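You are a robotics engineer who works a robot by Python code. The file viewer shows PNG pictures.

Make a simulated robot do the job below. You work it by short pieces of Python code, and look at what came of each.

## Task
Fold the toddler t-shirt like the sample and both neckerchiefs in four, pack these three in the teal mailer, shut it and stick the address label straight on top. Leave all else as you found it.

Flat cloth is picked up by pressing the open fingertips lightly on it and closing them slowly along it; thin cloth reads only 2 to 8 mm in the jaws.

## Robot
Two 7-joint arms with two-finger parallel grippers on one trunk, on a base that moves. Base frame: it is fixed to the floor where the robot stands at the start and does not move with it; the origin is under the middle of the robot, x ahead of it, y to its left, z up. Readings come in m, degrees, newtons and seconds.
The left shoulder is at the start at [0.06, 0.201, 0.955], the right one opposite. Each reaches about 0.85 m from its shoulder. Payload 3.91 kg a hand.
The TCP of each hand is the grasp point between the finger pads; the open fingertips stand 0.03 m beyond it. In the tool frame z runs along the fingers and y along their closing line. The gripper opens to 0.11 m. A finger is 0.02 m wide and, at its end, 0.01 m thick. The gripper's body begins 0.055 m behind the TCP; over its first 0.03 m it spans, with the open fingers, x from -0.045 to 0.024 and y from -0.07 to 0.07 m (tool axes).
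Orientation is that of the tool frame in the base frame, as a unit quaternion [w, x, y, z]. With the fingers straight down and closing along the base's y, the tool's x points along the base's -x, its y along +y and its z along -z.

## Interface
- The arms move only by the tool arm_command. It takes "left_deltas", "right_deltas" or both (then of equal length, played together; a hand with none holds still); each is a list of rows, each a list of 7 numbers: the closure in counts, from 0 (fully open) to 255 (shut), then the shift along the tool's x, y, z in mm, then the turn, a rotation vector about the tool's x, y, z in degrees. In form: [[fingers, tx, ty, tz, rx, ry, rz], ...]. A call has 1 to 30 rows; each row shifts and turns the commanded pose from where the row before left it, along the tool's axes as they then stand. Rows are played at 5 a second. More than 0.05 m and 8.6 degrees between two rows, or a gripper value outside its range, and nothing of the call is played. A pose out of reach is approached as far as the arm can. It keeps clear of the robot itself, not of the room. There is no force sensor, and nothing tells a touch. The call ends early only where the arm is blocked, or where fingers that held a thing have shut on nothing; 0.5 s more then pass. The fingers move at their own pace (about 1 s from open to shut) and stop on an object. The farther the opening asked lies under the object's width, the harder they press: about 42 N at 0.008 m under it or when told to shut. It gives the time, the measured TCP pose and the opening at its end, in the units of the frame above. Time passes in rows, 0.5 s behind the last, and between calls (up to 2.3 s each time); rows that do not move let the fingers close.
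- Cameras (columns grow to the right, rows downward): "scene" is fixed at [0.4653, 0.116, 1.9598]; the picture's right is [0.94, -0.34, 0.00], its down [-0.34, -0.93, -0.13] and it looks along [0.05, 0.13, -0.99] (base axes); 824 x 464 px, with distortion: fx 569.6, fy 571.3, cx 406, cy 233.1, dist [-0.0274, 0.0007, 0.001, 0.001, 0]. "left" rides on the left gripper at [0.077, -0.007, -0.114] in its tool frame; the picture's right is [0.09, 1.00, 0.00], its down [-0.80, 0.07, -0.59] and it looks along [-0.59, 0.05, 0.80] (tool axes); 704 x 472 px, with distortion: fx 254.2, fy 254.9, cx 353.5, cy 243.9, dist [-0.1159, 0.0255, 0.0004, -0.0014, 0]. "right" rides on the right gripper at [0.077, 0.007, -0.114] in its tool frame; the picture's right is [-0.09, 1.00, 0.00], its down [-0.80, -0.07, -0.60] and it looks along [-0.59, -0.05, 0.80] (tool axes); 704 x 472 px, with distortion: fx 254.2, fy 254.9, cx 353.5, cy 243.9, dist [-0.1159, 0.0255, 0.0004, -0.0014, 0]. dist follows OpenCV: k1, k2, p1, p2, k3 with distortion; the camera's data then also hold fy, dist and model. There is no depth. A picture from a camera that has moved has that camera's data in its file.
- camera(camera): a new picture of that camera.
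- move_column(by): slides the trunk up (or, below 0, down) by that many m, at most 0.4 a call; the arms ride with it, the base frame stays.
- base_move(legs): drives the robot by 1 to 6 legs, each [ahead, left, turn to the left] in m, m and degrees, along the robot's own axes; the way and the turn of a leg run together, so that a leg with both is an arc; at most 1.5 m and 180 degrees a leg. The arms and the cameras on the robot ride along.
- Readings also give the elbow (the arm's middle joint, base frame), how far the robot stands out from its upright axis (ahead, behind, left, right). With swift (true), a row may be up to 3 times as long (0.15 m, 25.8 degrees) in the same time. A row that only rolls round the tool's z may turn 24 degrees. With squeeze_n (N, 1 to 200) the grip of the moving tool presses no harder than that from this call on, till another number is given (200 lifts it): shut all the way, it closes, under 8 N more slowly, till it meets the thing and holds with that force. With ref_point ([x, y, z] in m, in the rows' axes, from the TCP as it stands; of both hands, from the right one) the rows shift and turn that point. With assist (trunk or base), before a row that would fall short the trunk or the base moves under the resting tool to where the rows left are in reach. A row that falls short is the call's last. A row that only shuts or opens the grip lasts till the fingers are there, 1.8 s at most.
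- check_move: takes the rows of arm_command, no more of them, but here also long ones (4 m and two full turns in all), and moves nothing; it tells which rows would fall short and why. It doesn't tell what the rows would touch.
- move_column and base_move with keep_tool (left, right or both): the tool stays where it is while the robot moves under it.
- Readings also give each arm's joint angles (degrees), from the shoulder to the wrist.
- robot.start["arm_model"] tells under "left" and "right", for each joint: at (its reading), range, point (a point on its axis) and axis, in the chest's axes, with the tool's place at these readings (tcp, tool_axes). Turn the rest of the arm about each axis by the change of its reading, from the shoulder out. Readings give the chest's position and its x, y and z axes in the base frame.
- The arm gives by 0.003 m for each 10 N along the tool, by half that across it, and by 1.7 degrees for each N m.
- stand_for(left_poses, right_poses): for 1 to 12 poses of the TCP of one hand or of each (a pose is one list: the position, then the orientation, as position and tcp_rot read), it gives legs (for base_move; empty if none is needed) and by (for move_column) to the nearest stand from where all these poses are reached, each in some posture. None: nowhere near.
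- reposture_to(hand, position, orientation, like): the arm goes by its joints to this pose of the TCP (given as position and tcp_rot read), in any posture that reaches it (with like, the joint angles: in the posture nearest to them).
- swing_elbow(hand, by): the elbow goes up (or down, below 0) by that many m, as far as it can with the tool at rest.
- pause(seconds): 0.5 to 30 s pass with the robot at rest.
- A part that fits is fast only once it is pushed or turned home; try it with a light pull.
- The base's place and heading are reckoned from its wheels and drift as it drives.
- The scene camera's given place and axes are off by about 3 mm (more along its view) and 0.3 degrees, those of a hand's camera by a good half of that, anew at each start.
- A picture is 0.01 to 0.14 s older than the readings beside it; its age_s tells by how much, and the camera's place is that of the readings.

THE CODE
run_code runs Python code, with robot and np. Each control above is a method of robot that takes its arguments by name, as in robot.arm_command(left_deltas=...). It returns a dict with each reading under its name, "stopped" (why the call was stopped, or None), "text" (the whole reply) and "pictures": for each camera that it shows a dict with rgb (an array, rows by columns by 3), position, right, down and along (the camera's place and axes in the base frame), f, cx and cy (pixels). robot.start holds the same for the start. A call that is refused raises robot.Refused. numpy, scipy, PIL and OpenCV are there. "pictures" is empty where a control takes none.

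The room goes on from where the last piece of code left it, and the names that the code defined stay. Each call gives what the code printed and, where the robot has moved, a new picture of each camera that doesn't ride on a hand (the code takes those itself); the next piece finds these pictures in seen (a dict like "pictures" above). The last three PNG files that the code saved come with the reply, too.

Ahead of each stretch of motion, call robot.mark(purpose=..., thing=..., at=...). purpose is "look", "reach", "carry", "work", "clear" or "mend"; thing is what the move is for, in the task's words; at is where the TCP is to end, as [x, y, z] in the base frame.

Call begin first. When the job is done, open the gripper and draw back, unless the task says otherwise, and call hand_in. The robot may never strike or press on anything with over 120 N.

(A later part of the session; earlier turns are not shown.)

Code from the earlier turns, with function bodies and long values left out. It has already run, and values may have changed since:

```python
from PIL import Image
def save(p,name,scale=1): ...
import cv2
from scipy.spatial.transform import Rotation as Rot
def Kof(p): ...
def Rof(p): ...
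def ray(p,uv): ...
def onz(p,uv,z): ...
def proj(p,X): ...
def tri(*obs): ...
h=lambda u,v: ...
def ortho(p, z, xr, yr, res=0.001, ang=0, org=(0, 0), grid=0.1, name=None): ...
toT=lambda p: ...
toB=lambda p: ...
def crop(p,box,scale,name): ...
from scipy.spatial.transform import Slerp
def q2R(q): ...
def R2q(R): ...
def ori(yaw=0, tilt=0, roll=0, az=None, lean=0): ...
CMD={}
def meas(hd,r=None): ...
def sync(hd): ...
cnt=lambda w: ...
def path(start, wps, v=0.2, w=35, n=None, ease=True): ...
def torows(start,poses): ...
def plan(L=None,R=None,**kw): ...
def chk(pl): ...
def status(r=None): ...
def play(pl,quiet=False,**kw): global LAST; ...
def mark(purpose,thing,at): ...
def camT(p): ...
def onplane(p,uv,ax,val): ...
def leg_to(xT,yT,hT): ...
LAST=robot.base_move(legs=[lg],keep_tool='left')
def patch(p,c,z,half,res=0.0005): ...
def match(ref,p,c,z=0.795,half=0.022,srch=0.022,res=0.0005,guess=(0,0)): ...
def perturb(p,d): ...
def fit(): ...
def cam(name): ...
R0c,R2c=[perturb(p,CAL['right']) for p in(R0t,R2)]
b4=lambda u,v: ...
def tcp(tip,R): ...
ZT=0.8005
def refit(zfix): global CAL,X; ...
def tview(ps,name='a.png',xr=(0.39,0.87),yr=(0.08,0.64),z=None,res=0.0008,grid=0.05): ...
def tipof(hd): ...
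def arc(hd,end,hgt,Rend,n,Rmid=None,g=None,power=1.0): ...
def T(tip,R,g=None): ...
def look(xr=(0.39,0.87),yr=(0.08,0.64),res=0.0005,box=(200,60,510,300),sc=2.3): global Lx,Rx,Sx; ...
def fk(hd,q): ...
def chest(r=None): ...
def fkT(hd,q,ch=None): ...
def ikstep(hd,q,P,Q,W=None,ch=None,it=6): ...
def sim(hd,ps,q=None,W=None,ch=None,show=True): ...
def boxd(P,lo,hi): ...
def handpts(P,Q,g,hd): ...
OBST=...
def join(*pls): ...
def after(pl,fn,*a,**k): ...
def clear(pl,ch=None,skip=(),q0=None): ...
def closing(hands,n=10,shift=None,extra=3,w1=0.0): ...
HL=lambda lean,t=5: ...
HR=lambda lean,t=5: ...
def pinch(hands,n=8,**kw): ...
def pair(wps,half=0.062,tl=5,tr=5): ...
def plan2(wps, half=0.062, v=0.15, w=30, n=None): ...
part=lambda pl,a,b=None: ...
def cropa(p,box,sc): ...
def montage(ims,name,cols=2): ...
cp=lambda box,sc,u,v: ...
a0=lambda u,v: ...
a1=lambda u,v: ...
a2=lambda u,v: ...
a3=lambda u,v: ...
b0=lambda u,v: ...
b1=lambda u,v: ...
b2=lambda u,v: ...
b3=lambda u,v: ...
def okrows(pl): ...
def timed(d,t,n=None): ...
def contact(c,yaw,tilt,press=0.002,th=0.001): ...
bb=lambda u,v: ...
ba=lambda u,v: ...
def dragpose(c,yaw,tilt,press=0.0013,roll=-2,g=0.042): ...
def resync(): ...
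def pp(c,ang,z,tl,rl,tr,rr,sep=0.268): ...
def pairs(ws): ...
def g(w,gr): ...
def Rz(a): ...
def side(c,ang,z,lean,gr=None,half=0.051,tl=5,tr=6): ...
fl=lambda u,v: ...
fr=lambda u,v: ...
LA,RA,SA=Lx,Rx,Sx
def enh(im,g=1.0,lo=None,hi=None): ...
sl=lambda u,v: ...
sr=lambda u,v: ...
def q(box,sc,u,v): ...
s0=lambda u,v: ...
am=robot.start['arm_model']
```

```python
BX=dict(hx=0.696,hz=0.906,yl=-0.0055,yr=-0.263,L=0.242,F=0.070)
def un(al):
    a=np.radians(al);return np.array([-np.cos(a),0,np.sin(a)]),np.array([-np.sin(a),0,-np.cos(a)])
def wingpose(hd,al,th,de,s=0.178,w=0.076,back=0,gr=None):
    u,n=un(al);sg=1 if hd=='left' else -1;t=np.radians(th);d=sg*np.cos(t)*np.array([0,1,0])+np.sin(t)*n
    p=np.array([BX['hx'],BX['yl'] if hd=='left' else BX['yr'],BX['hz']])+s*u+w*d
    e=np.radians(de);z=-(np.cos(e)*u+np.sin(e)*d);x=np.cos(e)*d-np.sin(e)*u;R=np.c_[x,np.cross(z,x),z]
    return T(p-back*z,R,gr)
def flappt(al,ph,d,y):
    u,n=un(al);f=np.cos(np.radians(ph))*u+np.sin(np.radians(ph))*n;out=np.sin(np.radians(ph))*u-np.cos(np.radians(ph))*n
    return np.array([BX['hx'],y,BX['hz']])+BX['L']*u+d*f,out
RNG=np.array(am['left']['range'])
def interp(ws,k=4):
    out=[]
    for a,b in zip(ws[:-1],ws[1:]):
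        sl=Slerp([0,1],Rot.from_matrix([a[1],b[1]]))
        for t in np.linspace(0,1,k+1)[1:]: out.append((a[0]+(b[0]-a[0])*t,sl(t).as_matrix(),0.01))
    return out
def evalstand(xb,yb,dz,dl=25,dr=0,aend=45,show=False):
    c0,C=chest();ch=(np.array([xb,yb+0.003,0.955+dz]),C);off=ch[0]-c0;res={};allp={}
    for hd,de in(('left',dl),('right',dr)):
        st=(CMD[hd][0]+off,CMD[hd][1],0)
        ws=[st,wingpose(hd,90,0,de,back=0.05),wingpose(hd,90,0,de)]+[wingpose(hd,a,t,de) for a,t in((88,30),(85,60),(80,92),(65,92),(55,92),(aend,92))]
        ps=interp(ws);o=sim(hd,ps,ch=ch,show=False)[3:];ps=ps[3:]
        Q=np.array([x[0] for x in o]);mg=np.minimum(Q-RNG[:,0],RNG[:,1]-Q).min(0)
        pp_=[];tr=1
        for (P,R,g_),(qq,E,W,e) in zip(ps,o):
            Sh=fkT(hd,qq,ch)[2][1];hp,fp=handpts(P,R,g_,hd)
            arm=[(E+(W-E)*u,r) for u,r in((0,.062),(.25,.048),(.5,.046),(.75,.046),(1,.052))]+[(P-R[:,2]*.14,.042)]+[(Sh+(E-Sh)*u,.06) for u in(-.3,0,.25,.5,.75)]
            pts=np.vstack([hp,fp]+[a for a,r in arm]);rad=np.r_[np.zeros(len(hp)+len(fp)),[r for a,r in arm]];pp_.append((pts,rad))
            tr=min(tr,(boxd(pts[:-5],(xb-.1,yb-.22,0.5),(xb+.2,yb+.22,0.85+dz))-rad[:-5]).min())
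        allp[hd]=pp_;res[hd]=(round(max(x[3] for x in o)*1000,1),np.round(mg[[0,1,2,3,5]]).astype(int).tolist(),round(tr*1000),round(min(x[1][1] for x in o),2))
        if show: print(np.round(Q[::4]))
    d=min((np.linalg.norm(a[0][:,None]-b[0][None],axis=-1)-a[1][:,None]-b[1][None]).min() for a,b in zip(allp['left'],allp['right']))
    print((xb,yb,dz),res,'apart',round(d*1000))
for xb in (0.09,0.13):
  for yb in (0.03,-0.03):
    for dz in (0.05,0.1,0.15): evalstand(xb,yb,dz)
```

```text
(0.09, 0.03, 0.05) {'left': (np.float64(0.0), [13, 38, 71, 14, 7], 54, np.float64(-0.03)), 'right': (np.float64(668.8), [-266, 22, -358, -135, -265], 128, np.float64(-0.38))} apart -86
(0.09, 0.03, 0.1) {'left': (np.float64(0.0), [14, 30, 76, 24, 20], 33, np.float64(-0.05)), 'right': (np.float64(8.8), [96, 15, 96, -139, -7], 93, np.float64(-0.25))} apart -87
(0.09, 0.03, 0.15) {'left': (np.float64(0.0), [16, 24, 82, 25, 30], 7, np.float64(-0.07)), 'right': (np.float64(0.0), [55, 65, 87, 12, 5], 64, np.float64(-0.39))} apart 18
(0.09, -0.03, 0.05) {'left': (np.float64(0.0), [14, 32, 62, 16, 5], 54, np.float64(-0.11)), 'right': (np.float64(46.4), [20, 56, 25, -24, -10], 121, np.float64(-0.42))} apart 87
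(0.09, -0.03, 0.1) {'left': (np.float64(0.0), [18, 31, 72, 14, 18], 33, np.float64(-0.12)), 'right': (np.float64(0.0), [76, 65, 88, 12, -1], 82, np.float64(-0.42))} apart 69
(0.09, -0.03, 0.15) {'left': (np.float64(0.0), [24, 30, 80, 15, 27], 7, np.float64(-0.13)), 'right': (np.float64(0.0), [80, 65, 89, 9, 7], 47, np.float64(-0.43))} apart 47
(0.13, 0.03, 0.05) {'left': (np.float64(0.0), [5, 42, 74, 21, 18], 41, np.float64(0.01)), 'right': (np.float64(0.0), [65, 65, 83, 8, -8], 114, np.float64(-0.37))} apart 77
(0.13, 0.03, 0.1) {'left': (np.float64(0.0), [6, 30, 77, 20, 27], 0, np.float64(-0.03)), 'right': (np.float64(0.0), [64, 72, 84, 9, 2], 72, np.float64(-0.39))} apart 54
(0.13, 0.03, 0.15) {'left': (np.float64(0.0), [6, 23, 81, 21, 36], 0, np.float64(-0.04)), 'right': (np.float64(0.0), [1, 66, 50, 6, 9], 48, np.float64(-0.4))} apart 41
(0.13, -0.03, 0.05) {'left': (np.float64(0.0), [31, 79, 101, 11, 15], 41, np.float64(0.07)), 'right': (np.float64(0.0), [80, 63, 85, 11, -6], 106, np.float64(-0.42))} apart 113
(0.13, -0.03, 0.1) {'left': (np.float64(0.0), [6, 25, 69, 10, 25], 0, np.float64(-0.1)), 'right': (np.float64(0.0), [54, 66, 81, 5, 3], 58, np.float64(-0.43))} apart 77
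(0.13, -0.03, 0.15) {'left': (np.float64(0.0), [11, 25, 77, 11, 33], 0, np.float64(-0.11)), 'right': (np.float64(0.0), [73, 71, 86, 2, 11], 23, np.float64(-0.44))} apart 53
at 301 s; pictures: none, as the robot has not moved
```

```python
def evalstand(xb,yb,dz,prof,show=False):
    c0,C=chest();ch=(np.array([xb,yb+0.003,0.955+dz]),C);off=ch[0]-c0;res={};allp={}
    for k,hd in enumerate(('left','right')):
        st=(CMD[hd][0]+off,CMD[hd][1],0)
        ws=[st,wingpose(hd,90,0,prof[0][2+k],back=0.05)]+[wingpose(hd,p[0],p[1],p[2+k]) for p in prof]
        ps=interp(ws);o=sim(hd,ps,ch=ch,show=False)[3:];ps=ps[3:]
        Q=np.array([x[0] for x in o]);mg=np.minimum(Q-RNG[:,0],RNG[:,1]-Q).min(0)
        pp_=[];tr=1
        for (P,R,g_),(qq,E,W,e) in zip(ps,o):
            Sh=fkT(hd,qq,ch)[2][1];hp,fp=handpts(P,R,g_,hd)
            arm=[(E+(W-E)*u,r) for u,r in((0,.062),(.25,.048),(.5,.046),(.75,.046),(1,.052))]+[(P-R[:,2]*.14,.042)]+[(Sh+(E-Sh)*u,.06) for u in(-.3,0,.25,.5,.75)]
            pts=np.vstack([hp,fp]+[a for a,r in arm]);rad=np.r_[np.zeros(len(hp)+len(fp)),[r for a,r in arm]];pp_.append((pts,rad))
            tr=min(tr,(boxd(pts[:-5],(xb-.1,yb-.22,0.5),(xb+.2,yb+.22,0.85+dz))-rad[:-5]).min())
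        allp[hd]=pp_;res[hd]=(float(round(max(x[3] for x in o)*1000,1)),np.round(mg[[0,1,2,3,5]]).astype(int).tolist(),round(tr*1000),float(round(min((p[0][:,1]-p[1]).min() for p in pp_),2)))
        if show: print(np.round(Q[::4]))
    d=min((np.linalg.norm(a[0][:,None]-b[0][None],axis=-1)-a[1][:,None]-b[1][None]).min() for a,b in zip(allp['left'],allp['right']))
    print((xb,yb,dz),res,'apart',round(d*1000))
prof=[(90,0,22,-3),(88,30,20,0),(85,60,17,5),(80,92,14,10),(65,92,7,17),(55,92,2,22),(47,92,-2,25)]
for xb in (0.13,):
  for yb in (0.16,0.10,0.05):
    for dz in (0.1,0.15,0.185): evalstand(xb,yb,dz,prof)
evalstand(0.13,0.16,0.185,prof,True)
```

```text
(0.13, 0.16, 0.1) {'left': (0.0, [30, 58, 97, 36, 26], 75, -0.08), 'right': (45.7, [-8, 60, 35, -17, -4], 153, -0.43)} apart 63
(0.13, 0.16, 0.15) {'left': (0.0, [29, 50, 96, 47, 35], 33, -0.08), 'right': (0.0, [4, 66, 52, 17, 5], 139, -0.43)} apart 54
(0.13, 0.16, 0.185) {'left': (0.0, [29, 44, 96, 51, 41], 13, -0.08), 'right': (0.0, [16, 65, 68, 18, 11], 139, -0.43)} apart 41
(0.13, 0.1, 0.1) {'left': (0.0, [28, 64, 94, 42, 27], 75, -0.08), 'right': (0.0, [42, 70, 74, 7, 0], 108, -0.43)} apart 99
(0.13, 0.1, 0.15) {'left': (0.0, [28, 55, 94, 40, 36], 33, -0.08), 'right': (0.0, [35, 69, 73, 7, 8], 87, -0.43)} apart 88
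(0.13, 0.1, 0.185) {'left': (0.0, [29, 49, 95, 39, 41], 13, -0.08), 'right': (0.0, [33, 68, 79, 9, 13], 86, -0.44)} apart 69
(0.13, 0.05, 0.1) {'left': (0.0, [28, 70, 91, 33, 26], 75, -0.08), 'right': (0.0, [56, 50, 59, 0, 2], 61, -0.46)} apart 76
(0.13, 0.05, 0.15) {'left': (0.0, [29, 60, 92, 31, 35], 33, -0.08), 'right': (0.0, [53, 71, 82, 0, 9], 57, -0.44)} apart 98
(0.13, 0.05, 0.185) {'left': (0.0, [31, 54, 93, 30, 41], 13, -0.08), 'right': (0.0, [49, 69, 85, 2, 14], 43, -0.5)} apart 89
[[ -28.   51.   -4.   54.    6.   74.  -66.]
 [ -28.   54.   -4.   57.    6.   67.  -67.]
 [ -44.   45.  -17.   79.    5.   48.  -32.]
 [ -64.   49.  -32.   84.    4.   44.    7.]
 [ -78.   61.  -45.   78.    9.   50.   44.]
 [ -89.   64.  -49.   92.    8.   36.   52.]
 [ -96.   68.  -50.   98.    9.   28.   57.]
 [-100.   74.  -51.  101.   10.   23.   62.]]
[[  35.   51.   58.   31.  -68.  104. -104.]
 [  40.   53.   59.   40.  -67.   98. -100.]
 [  52.   45.   61.   58.  -59.   91.  -65.]
 [  66.   35.   65.   78.  -49.   76.  -32.]
 [  77.   22.   66.  100.  -43.   51.    3.]
 [ 110.   19.   79.  123.  -40.   10.   -8.]
 [ 112.   28.   68.  132.  -47.  -16.  -17.]
 [ 113.   43.   60.  134.  -56.  -29.  -26.]]
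(0.13, 0.16, 0.185) {'left': (0.0, [29, 44, 96, 51, 41], 13, -0.08), 'right': (0.0, [16, 65, 68, 18, 11], 139, -0.43)} apart 41
at 301 s; pictures: none, as the robot has not moved
```

```python
mark('reach','teal mailer',(0.695,-0.134,1.17))
LAST=robot.move_column(by=0.17);print(LAST['stopped'])
gl,gr_=CMD['left'][2],CMD['right'][2]
sync('left');sync('right');CMD['left'][2]=gl;CMD['right'][2]=gr_
status()
OBST['stub']=((0.625,-0.66,0),(0.99,-0.505,2.2));OBST['door']=((-0.3,-0.8,0),(0.63,-0.66,2.2))
OBST['lid']=((0.693,-0.263,0.9),(0.699,-0.005,1.217));OBST['lidtop']=((0.693,-0.356,0.9),(0.699,0.087,1.11))
d=dict(L=[T((0.645,0.04,1.18),HL(18,14),0.04),wingpose('left',90,0,22,back=0.06,gr=0.04)],
       R=[T((0.645,-0.305,1.18),HR(17,2),0.04),wingpose('right',90,0,-3,back=0.06,gr=0.04)])
pl=timed(d,[0,1.2,2.6]);clear(pl);chk(pl)
```

```text
None
left T [ 0.5752 -0.0468  1.2151] err mm [0. 0. 0.] rot 0.0 w 0.0333 elbow [0.2881 0.2216 1.415 ] q [-67.8, 48.9, -19.1, 62.5, -18.0, 65.8, -33.9]
right T [ 0.5761 -0.2234  1.2153] err mm [0. 0. 0.] rot 0.0 w 0.033 elbow [ 0.1718 -0.2829  1.355 ] q [97.1, 27.1, 107.1, 93.5, -43.3, 69.0, -84.2]
t 303.6 stopped None base [0.0616, 0.2015, 22.3] chest [0.0614, 0.2017, 1.1248]
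left end q [-29.  50.  -6.  52.   7.  78. -66.] elbow [0.4175 0.3207 1.3736] max elbow y 0.321 wrist [0.6959 0.181  1.3575] err 0.0000
    {'lid': (38, 4), 'lidtop': (35, 13)}
right end q [  32.   51.   59.   26.  -71.  108. -107.] elbow [ 0.412 -0.244  1.277] max elbow y -0.244 wrist [ 0.6961 -0.3235  1.3786] err 0.0000
    {'lid': (32, 12), 'lidtop': (37, 13)}
    arms apart 118 0
rows [14, 14] every row is in reach
at 304 s; pictures: scene
```

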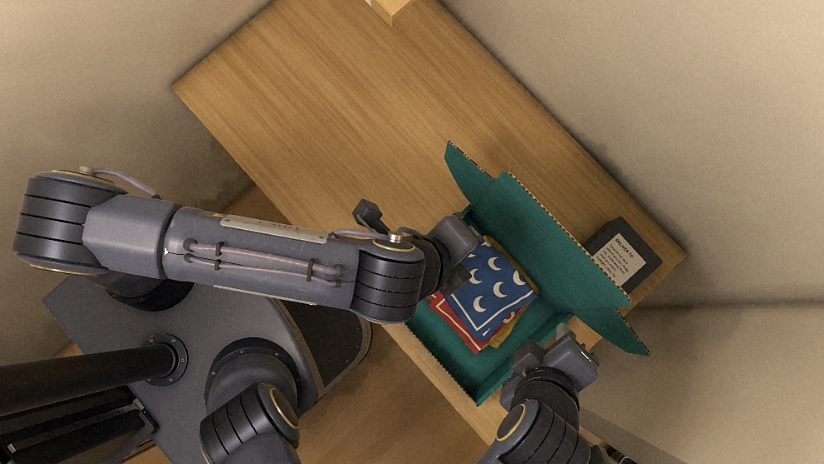

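```python
LB=cam('left');RB=cam('right');SB=cam('scene')
def draw(p,pts,col=(255,0,0)):
    im=p['rgb'].copy()
    for X in pts:
        uv=np.ravel(proj(p,np.array(X,float)))[:2]
        if np.all(np.abs(uv)<2000): cv2.circle(im,(int(round(uv[0])),int(round(uv[1]))),2,col,-1)
    return im
pts=[(0.695,0.086,1.105),(0.695,0.087,1.005),(0.695,-0.005,1.138),(0.695,-0.013,1.205),(0.695,-0.019,1.217),(0.695,-0.25,1.217),(0.695,-0.355,1.105),(0.695,-0.355,1.005),(0.695,-0.263,1.138)]
Image.fromarray(np.vstack([draw(LB,pts),draw(RB,pts)])).resize((1056,1416),Image.LANCZOS).save('b.png')
```

```text
at 304 s; pictures: b.png
```

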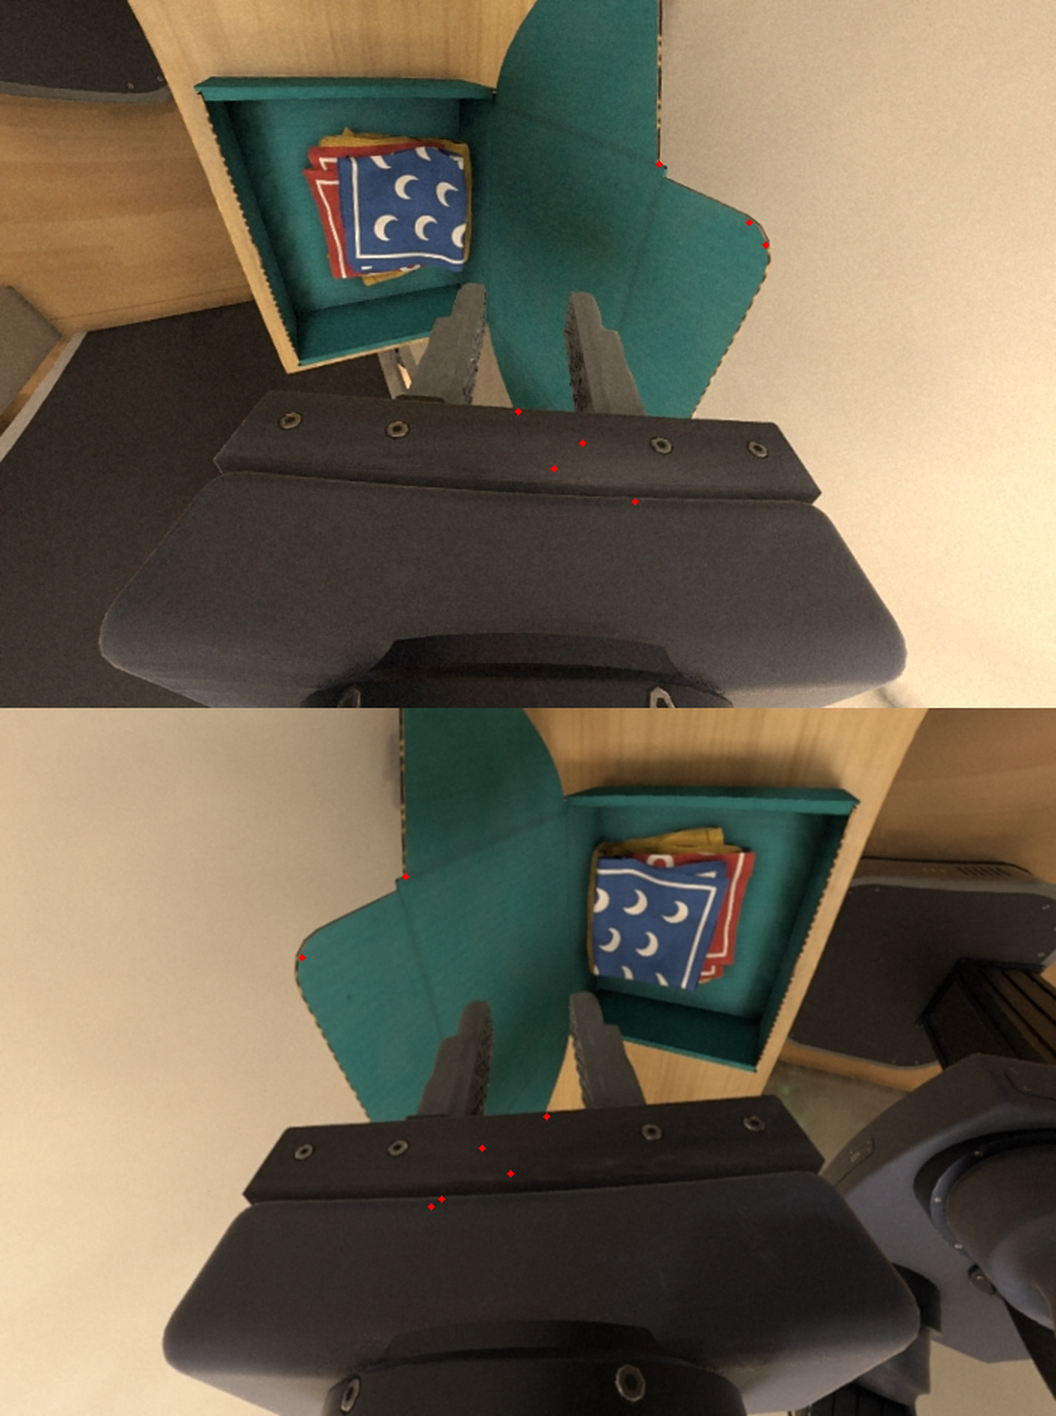

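```python
play(pl)
LC=cam('left');RC=cam('right');SC=cam('scene')
Image.fromarray(np.vstack([draw(LC,pts),draw(RC,pts)])).resize((1056,1416),Image.LANCZOS).save('b.png')
montage([cropa(LC,(290,60,410,280),5),cropa(RC,(290,60,410,280),5)],'a.png',2)
```

```text
left T [0.6957 0.1036 1.1692] err mm [-0.3 -0.6  1.8] rot 0.3 w 0.0403 elbow [0.4147 0.3254 1.376 ] q [-29.2, 49.1, -5.3, 52.6, 5.7, 77.4, -65.0]
right T [ 0.6955 -0.3338  1.1748] err mm [-0.5  0.4  0.9] rot 0.3 w 0.04 elbow [ 0.4057 -0.2444  1.282 ] q [33.2, 49.6, 58.3, 28.2, -68.8, 107.5, -106.1]
t 306.9 stopped None base [0.0616, 0.2015, 22.3] chest [0.0624, 0.2026, 1.1248]
at 307 s; pictures: scene, b.png, a.png
```

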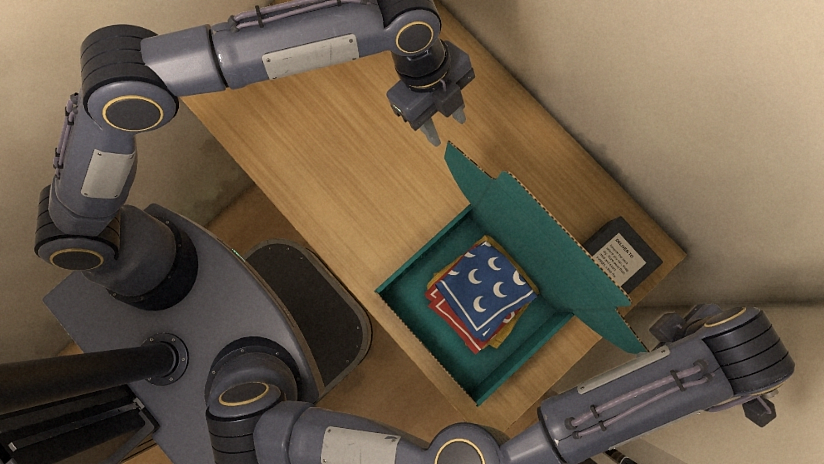

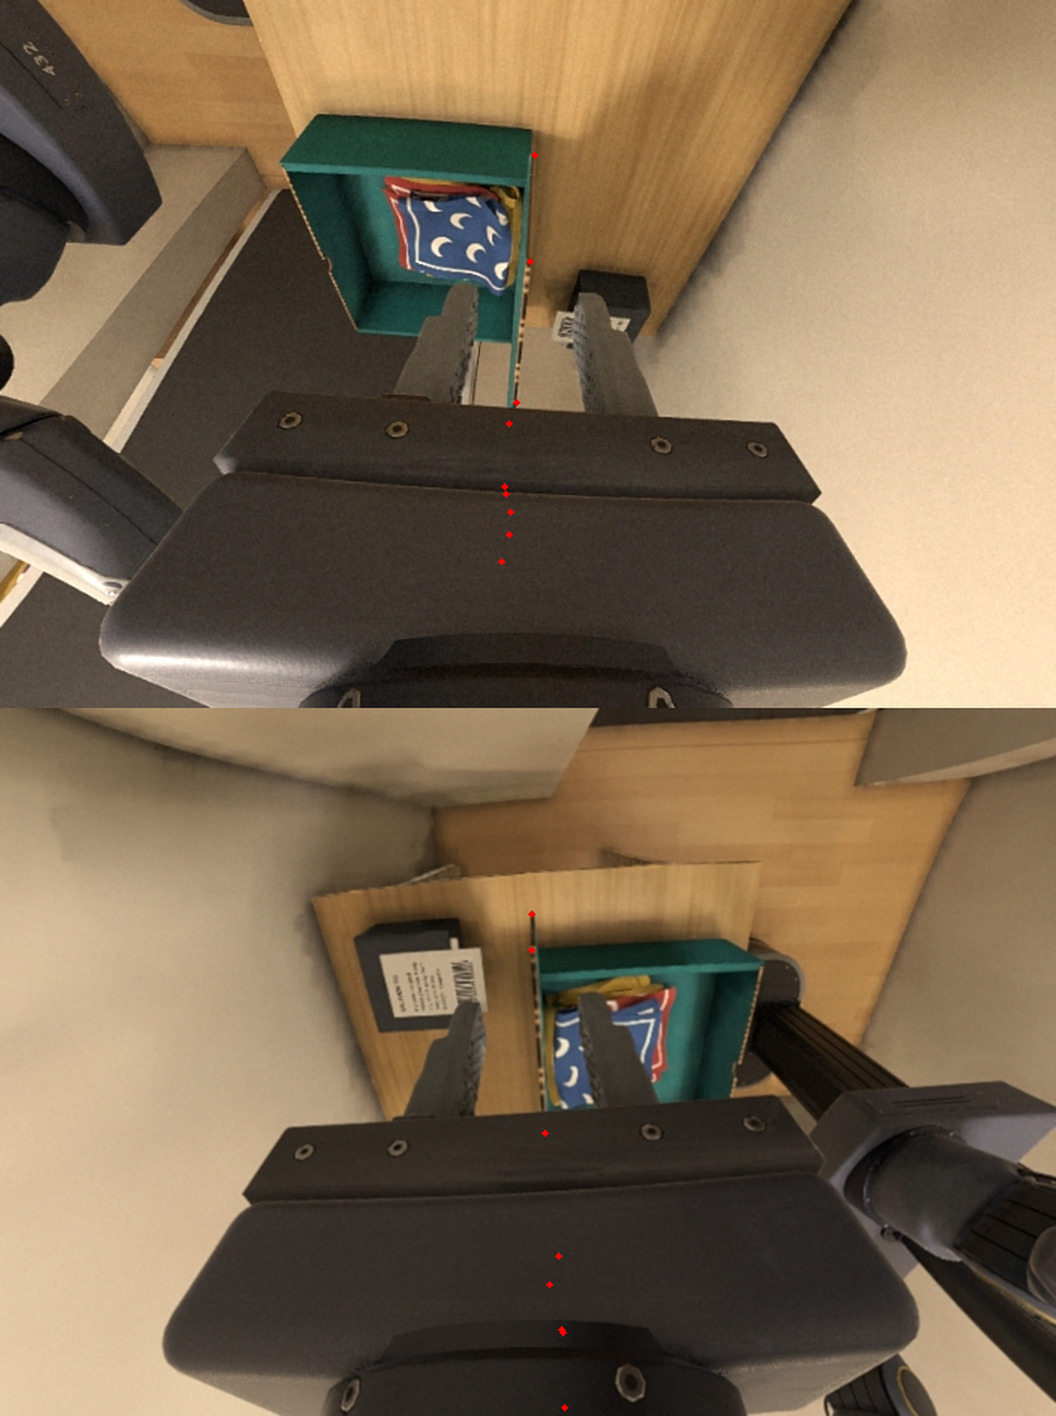

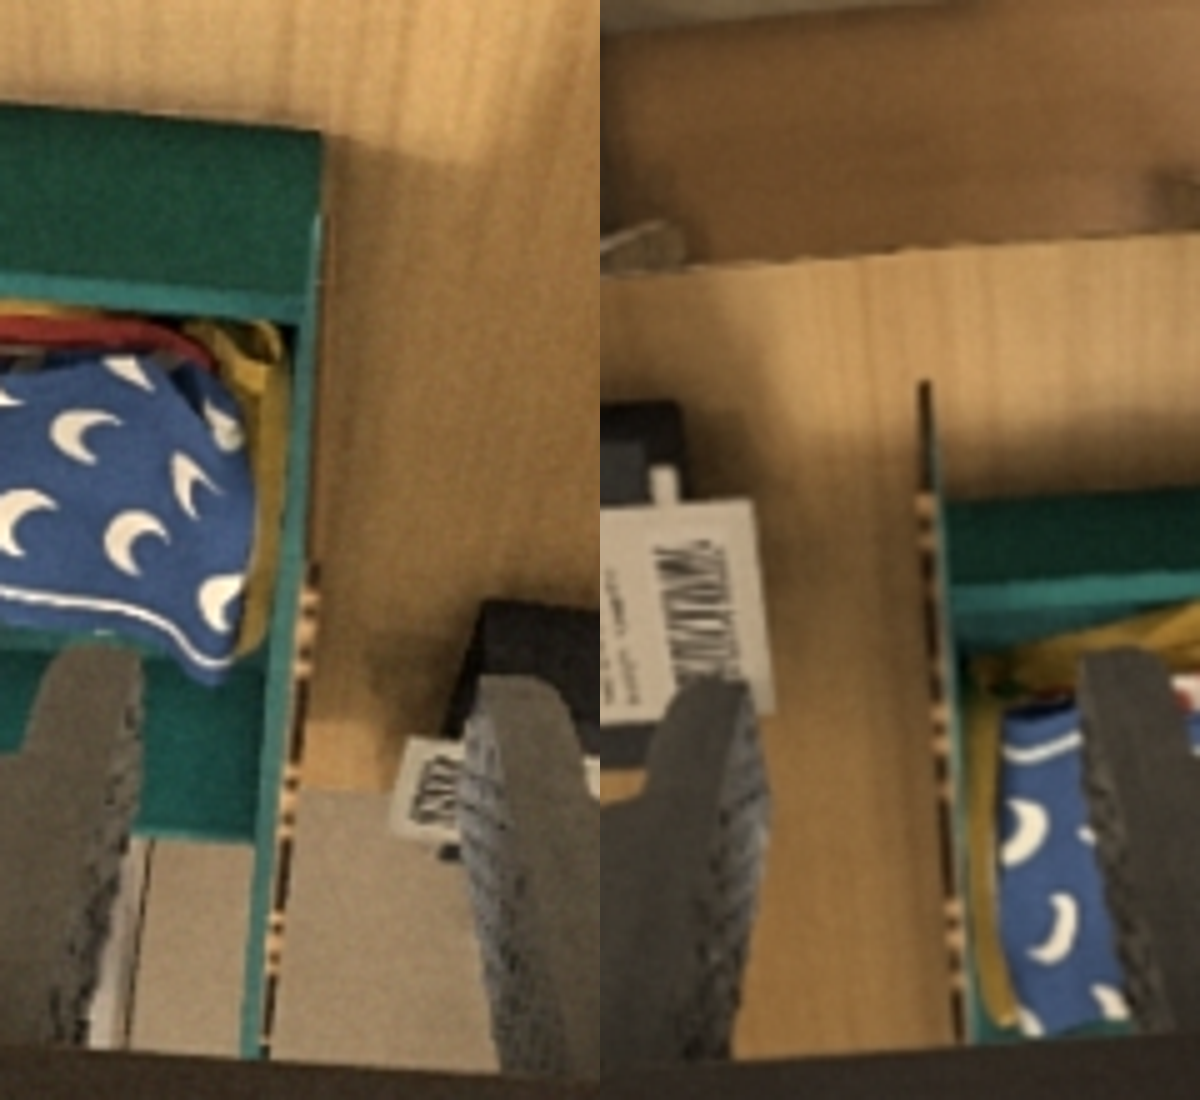

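```python
montage([cropa(RC,(225,130,335,225),9)],'a.png',1)
montage([cropa(LC,(360,170,445,245),10),cropa(SC,(575,205,675,305),7.5)],'b.png',2)
```

```text
at 307 s; pictures: a.png, b.png
```

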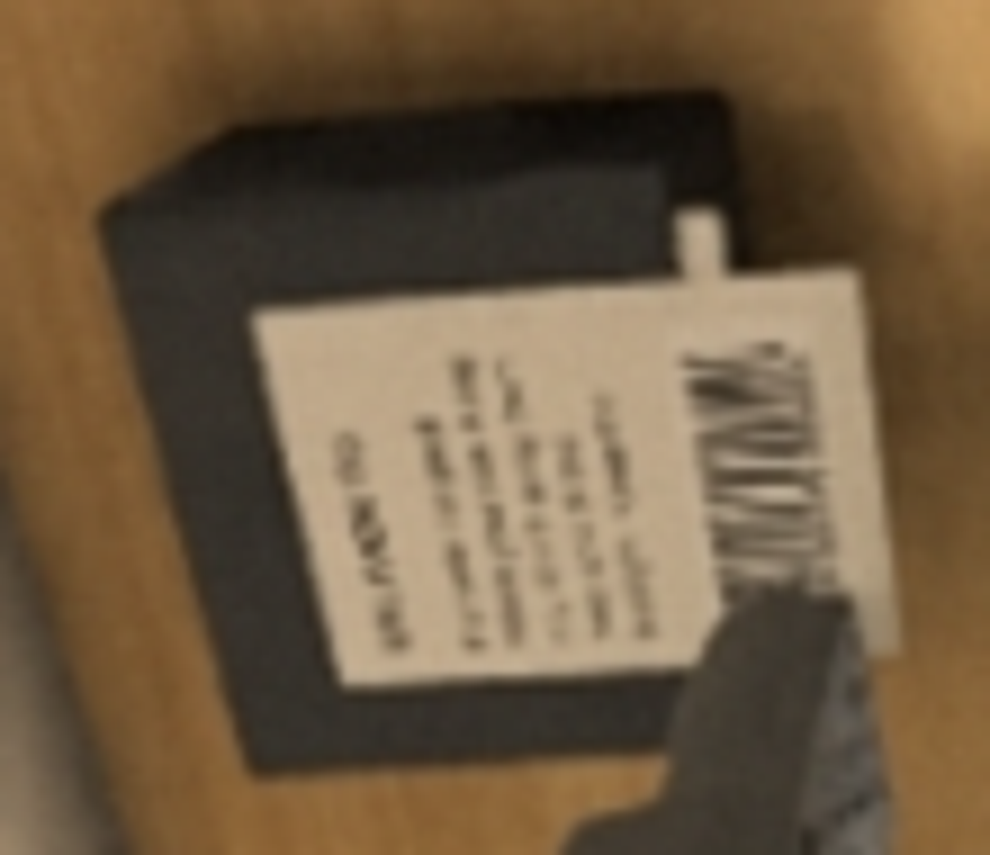

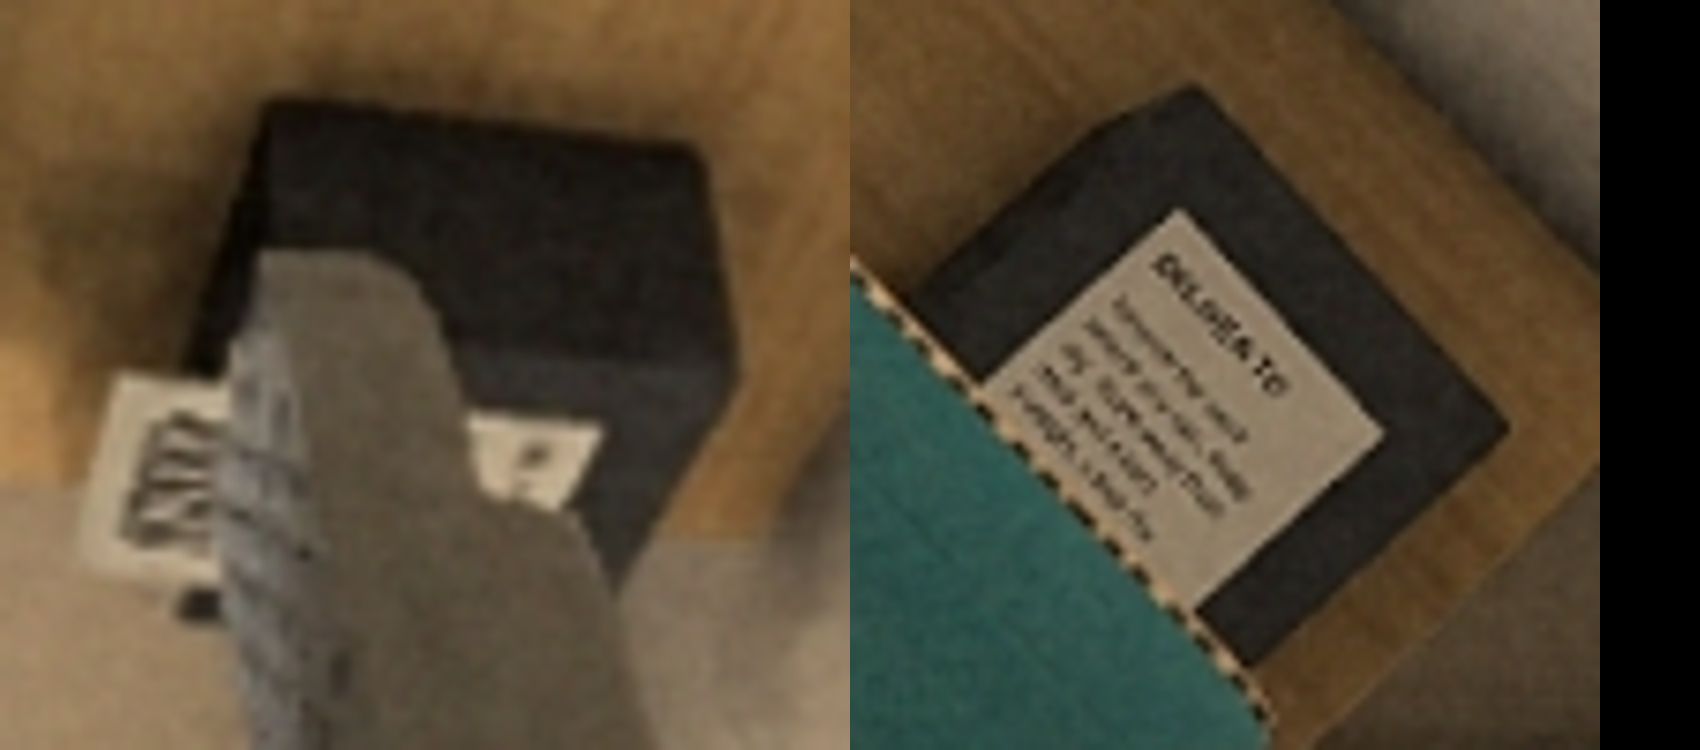

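```python
r_=lambda u,v:(RC,q((225,130),9,u,v)); l_=lambda u,v:(LC,q((360,170),10,u,v)); s_=lambda u,v:(SC,q((575,205),7.5,u-850,v))
G={'lab farL':tri(r_(343,688),l_(608,425),s_(1180,208)),'lab farR':tri(r_(250,313),s_(1385,433)),
   'lab nearL':tri(r_(900,655),l_(116,370)),'lab nearR':tri(r_(858,268),l_(78,570)),
   'blk farL':tri(r_(250,776),l_(740,372),s_(1195,83)),'blk farR':tri(r_(100,218),s_(1512,428))}
for k,v in G.items(): print(k,np.round(v[0],4),np.round(v[1],4))
print('blk nearR top',[np.round(onz(*r_(660,165),z),4) for z in (0.88,0.89,0.9)])
print('blk nearR bottom',np.round(onz(*r_(725,92),ZT),4),'farR bottom',np.round(onz(*r_(235,128),ZT),4),'nearL bottom',np.round(onz(*l_(268,100),ZT),4),'farL',np.round(onz(*l_(700,147),ZT),4))
print('wing edges',[np.round(onplane(LC,q((290,60),5,313,562),2,1.105),4)],[np.round(onplane(RC,q((290,60),5,925-600,490),2,1.105),4)],[np.round(onplane(RC,q((290,60),5,925-600,380),2,1.005),4)])
print(tri((SC,sl(130,78)),(LC,q((290,60),5,313,562))),tri((SA,sr(1410,603)),(RC,q((290,60),5,925-600,490))))
```

```text
lab farL [ 0.8737 -0.2276  0.8731] [0.0032 0.0019 0.0014]
lab farR [ 0.8717 -0.3046  0.8741] [0.0022 0.0022]
lab nearL [ 0.7585 -0.2232  0.8721] [0.0029 0.0029]
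lab nearR [ 0.7576 -0.3009  0.8722] [0.0005 0.0005]
blk farL [ 0.9003 -0.2082  0.8704] [0.0035 0.0027 0.0008]
blk farR [ 0.8954 -0.3255  0.8754] [0.0016 0.0016]
blk nearR top [array([ 0.7894, -0.3244,  0.88  ]), array([ 0.787 , -0.3264,  0.89  ]), array([ 0.7846, -0.3284,  0.9   ])]
blk nearR bottom [ 0.7921 -0.3224  0.8005] farR bottom [ 0.8984 -0.3266  0.8005] nearL bottom [ 0.7902 -0.204   0.8005] farL [ 0.8974 -0.2055  0.8005]
wing edges [array([0.6944, 0.0882, 1.105 ])] [array([ 0.6941, -0.3575,  1.105 ])] [array([ 0.6948, -0.3563,  1.005 ])]
(array([0.695 , 0.0862, 1.1031]), array([0.0005, 0.0005])) (array([ 0.6937, -0.3566,  1.1006]), array([0.0005, 0.0005]))
at 307 s; pictures: none, as the robot has not moved
```

```python
BX.update(hx=0.6945,hz=0.907,yl=-0.005,yr=-0.2635,L=0.240)
def wingpose(hd,al,th,de,s=0.186,w=0.079,back=0,gr=None,bite=0.012):
    u,n=un(al);sg=1 if hd=='left' else -1;t=np.radians(th);d=sg*np.cos(t)*np.array([0,1,0])+np.sin(t)*n
    p=np.array([BX['hx'],BX['yl'] if hd=='left' else BX['yr'],BX['hz']])+s*u+w*d
    e=np.radians(de);z=-(np.cos(e)*u+np.sin(e)*d);x=np.cos(e)*d-np.sin(e)*u;R=np.c_[x,np.cross(z,x),z]
    return T(p+(bite-back)*z,R,gr)
resync()
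d=dict(L=[wingpose('left',90,0,22,back=0.02,gr=0.028),wingpose('left',90,0,22,gr=0.014)],R=[wingpose('right',90,0,-2,back=0.02,gr=0.028),wingpose('right',90,0,-2,gr=0.014)])
pl=timed(d,[0,0.8,1.5]);clear(pl,skip=('lidtop',))
mark('reach','teal mailer',(0.6945,-0.134,1.11))
play(pl)
Lx=cam('left');Rx=cam('right')
montage([cropa(Lx,(290,100,410,280),5),cropa(Rx,(290,100,410,280),5)],'a.png',2)
```

```text
left end q [-29.  53.  -5.  58.   6.  69. -66.] elbow [0.4294 0.3104 1.361 ] max elbow y 0.322 wrist [0.6944 0.1575 1.2998] err 0.0000
    {}
right end q [  41.   52.   60.   39.  -67.  100. -102.] elbow [ 0.3938 -0.2732  1.2601] max elbow y -0.248 wrist [ 0.6946 -0.3347  1.3159] err 0.0000
    {'lid': (31, 0)}
    arms apart 286 8
left T [0.6953 0.0816 1.1091] err mm [ 0.8  0.9 -0.6] rot 0.3 w 0.0154 elbow [0.4273 0.3138 1.362 ] q [-29.0, 52.7, -4.6, 58.1, 5.6, 68.2, -65.4]
right T [ 0.6953 -0.3416  1.1107] err mm [ 0.8  0.2 -0.3] rot 0.3 w 0.0128 elbow [ 0.3925 -0.2714  1.26  ] q [40.9, 52.1, 60.7, 38.5, -67.6, 100.4, -102.0]
t 309.4 stopped None base [0.0616, 0.2015, 22.3] chest [0.0625, 0.2026, 1.1244]
at 309 s; pictures: scene, a.png
```

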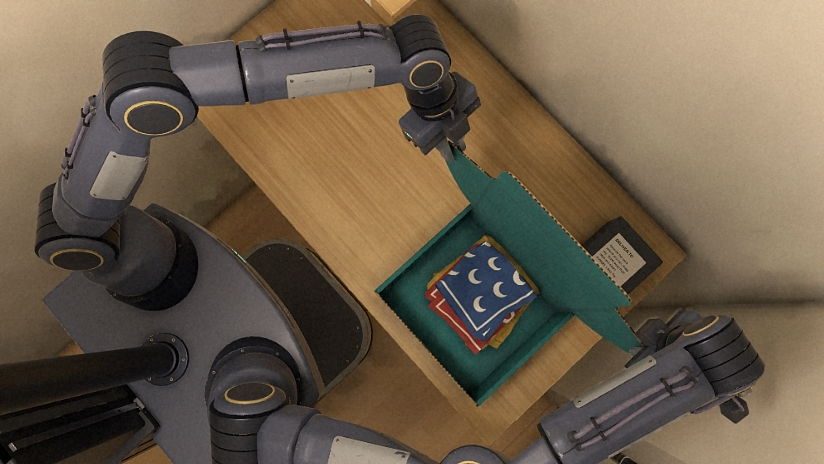

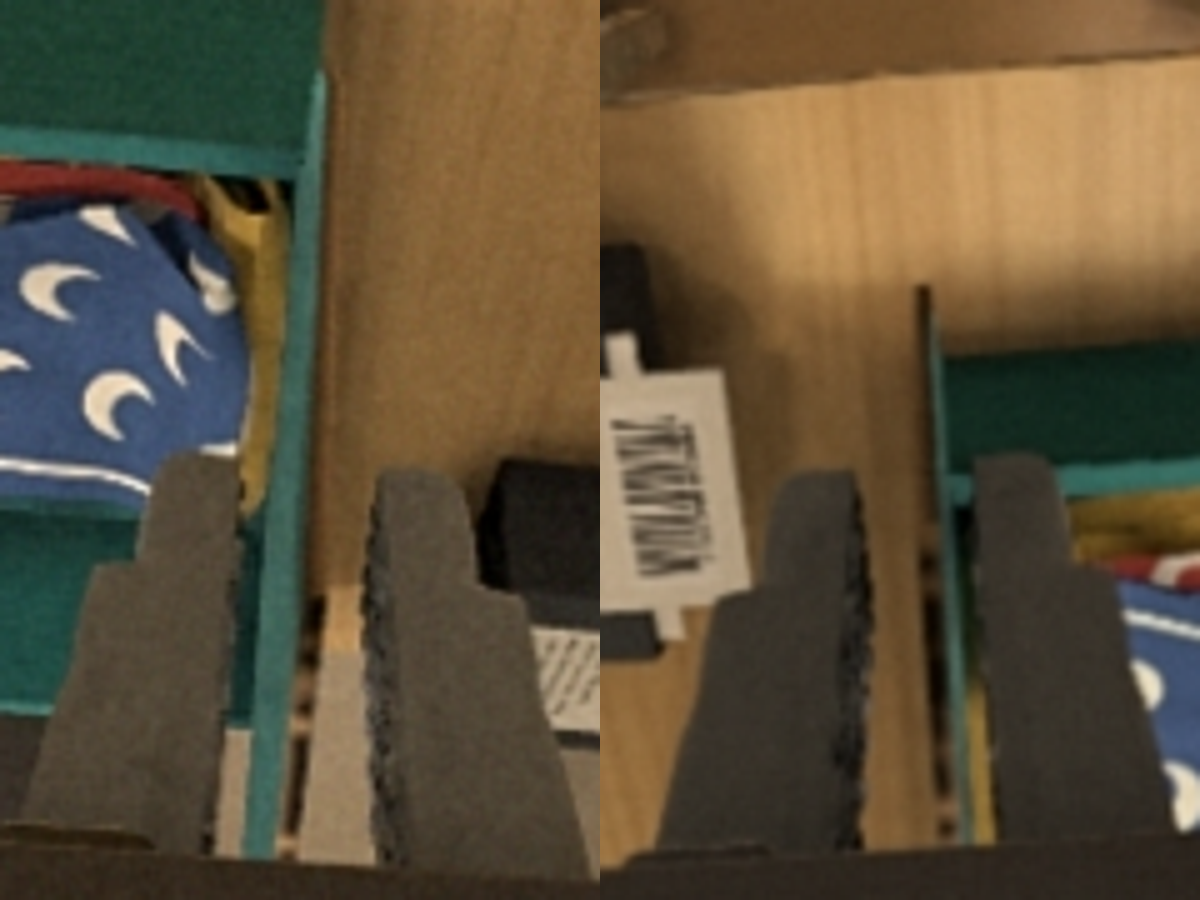

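```python
GW=0.0013
pl={hd:[(CMD[hd][0]+np.array([dx,0,0]),CMD[hd][1],GW)]*4 for hd,dx in(('left',0),('right',-0.001))}
mark('work','teal mailer',(0.6945,-0.134,1.11))
r=play(pl,squeeze_n=10)
print(r['text'][:300])
Lx=cam('left');Rx=cam('right')
montage([cropa(Lx,(290,100,410,280),5),cropa(Rx,(290,100,410,280),5)],'a.png',2)
prof=[(89,15,21,0),(87,40,19,4),(84,70,16,9),(80,95,13,14),(71,96,9,19),(61,95,4,24),(53,93,1,27),(47,92,-2,28)]
d=dict(L=[wingpose('left',a,t,dl,gr=GW) for a,t,dl,dr in prof],R=[wingpose('right',a,t,dr,gr=GW) for a,t,dl,dr in prof])
pw=timed(d,[0,0.7,1.4,2.2,3.0,3.7,4.4,5.0,5.7])
clear(pw,skip=('lid','lidtop'));chk(pw)
```

```text
left T [0.6953 0.0815 1.1088] err mm [ 0.8  0.8 -0.9] rot 0.3 w 0.0022 elbow [0.4273 0.3138 1.362 ] q [-29.1, 52.7, -4.6, 58.1, 5.5, 68.2, -65.5]
right T [ 0.6942 -0.3425  1.1115] err mm [ 0.7 -0.6  0.5] rot 0.3 w 0.0026 elbow [ 0.3899 -0.2725  1.261 ] q [41.2, 51.8, 60.7, 39.0, -67.5, 100.1, -101.8]
t 311.1 stopped None base [0.0616, 0.2016, 22.3] chest [0.0625, 0.2027, 1.1244]
clock: 311.1
left_position: [0.613, 0.3382, 1.1088]
left_tcp_rot: [0.158, 0.547, 0.816, -0.104]
left_width: 0.0022
left_joint angles: [-29.1, 52.7, -4.6, 58.1, 5.5, 68.2, -65.5]
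left_elbow: [0.277, 0.452, 1.362]
right_position: [0.7721, -0.0548, 1.1115]
right_tcp_rot: [0.012, 0.83, -0.557, 0.016]
ri
left end q [-101.   72.  -51.  102.    7.   24.   64.] elbow [0.1321 0.106  1.3331] max elbow y 0.312 wrist [ 0.3636 -0.0076  1.1575] err 0.0000
    {}
right end q [118.  46.  65. 135. -58. -27. -26.] elbow [ 0.078  -0.3187  1.2732] max elbow y -0.222 wrist [ 0.2991 -0.2571  1.0619] err 0.0000
    {}
    arms apart 47 29
rows [30, 30] every row is in reach
at 311 s; pictures: scene, a.png
```

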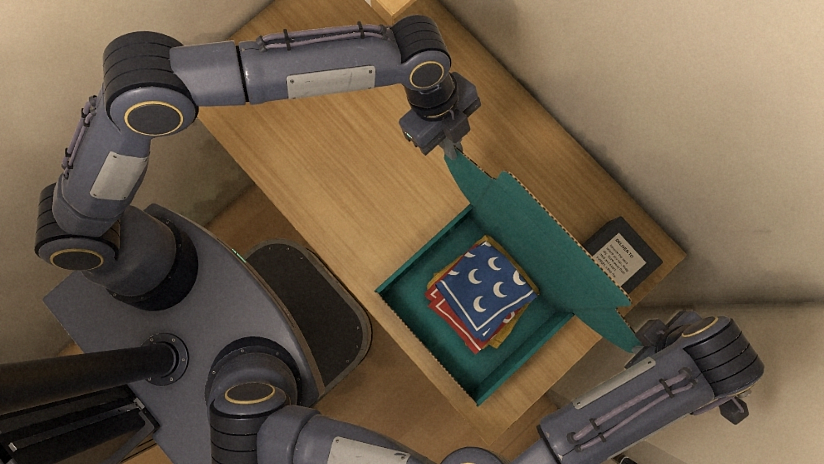

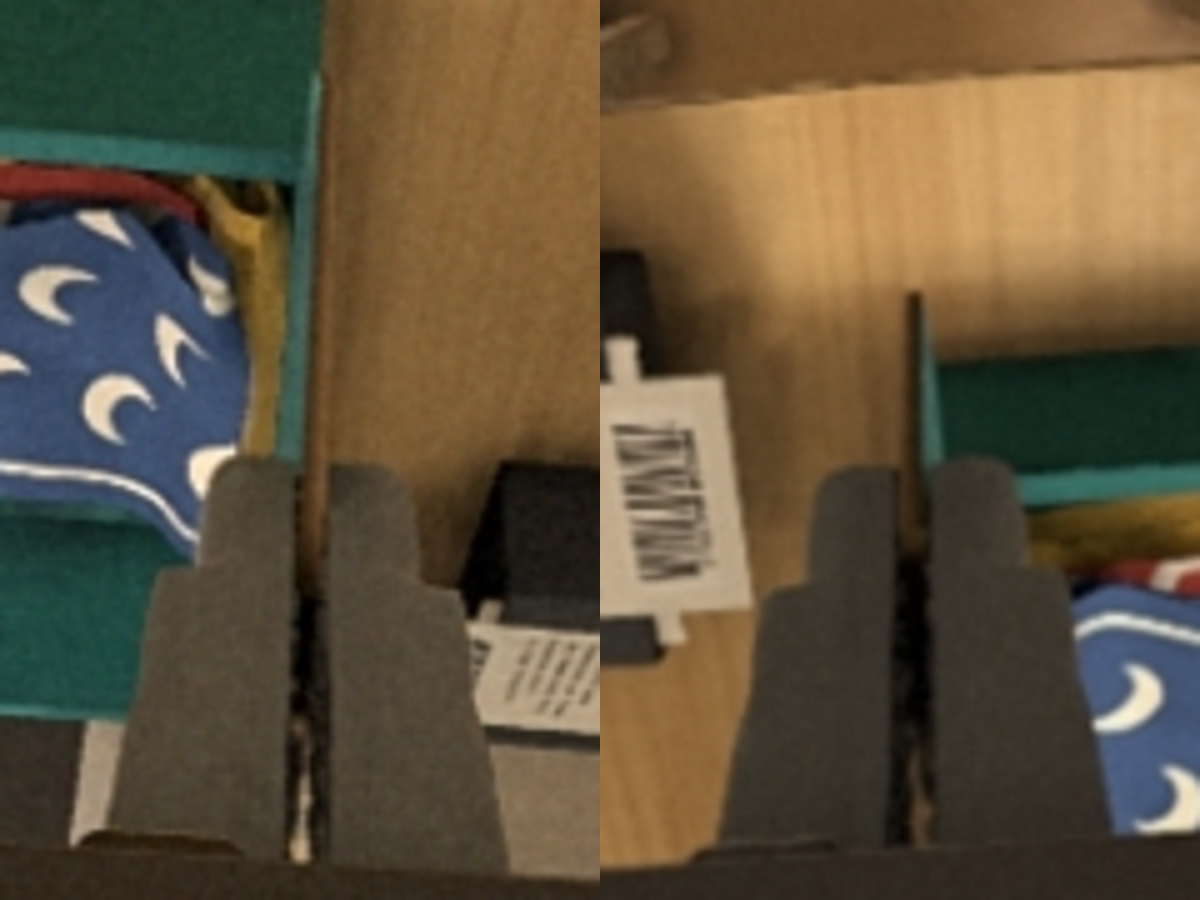

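```python
mark('work','teal mailer',(0.50,-0.134,1.0))
play(part(pw,0,16))
Lx=cam('left');Rx=cam('right');Sx=cam('scene')
Image.fromarray(np.vstack([Lx['rgb'][:330],Rx['rgb'][:330]])).resize((1232,1155),Image.LANCZOS).save('b.png')
montage([cropa(Sx,(340,130,680,440),3)],'a.png',1)
```

```text
left T [ 0.5759 -0.0122  1.0912] err mm [ 0.6  0.3 -0.5] rot 0.5 w 0.0029 elbow [0.2484 0.1535 1.381 ] q [-78.8, 60.2, -45.0, 77.2, 8.1, 52.7, 48.0]
right T [ 0.5752 -0.2555  1.0921] err mm [0.5 0.5 0.7] rot 0.7 w 0.0029 elbow [ 0.1953 -0.2439  1.392 ] q [87.4, 17.9, 73.4, 105.2, -40.6, 43.5, 4.2]
t 314.9 stopped None base [0.0616, 0.2015, 22.3] chest [0.0612, 0.2017, 1.1247]
at 315 s; pictures: scene, b.png, a.png
```

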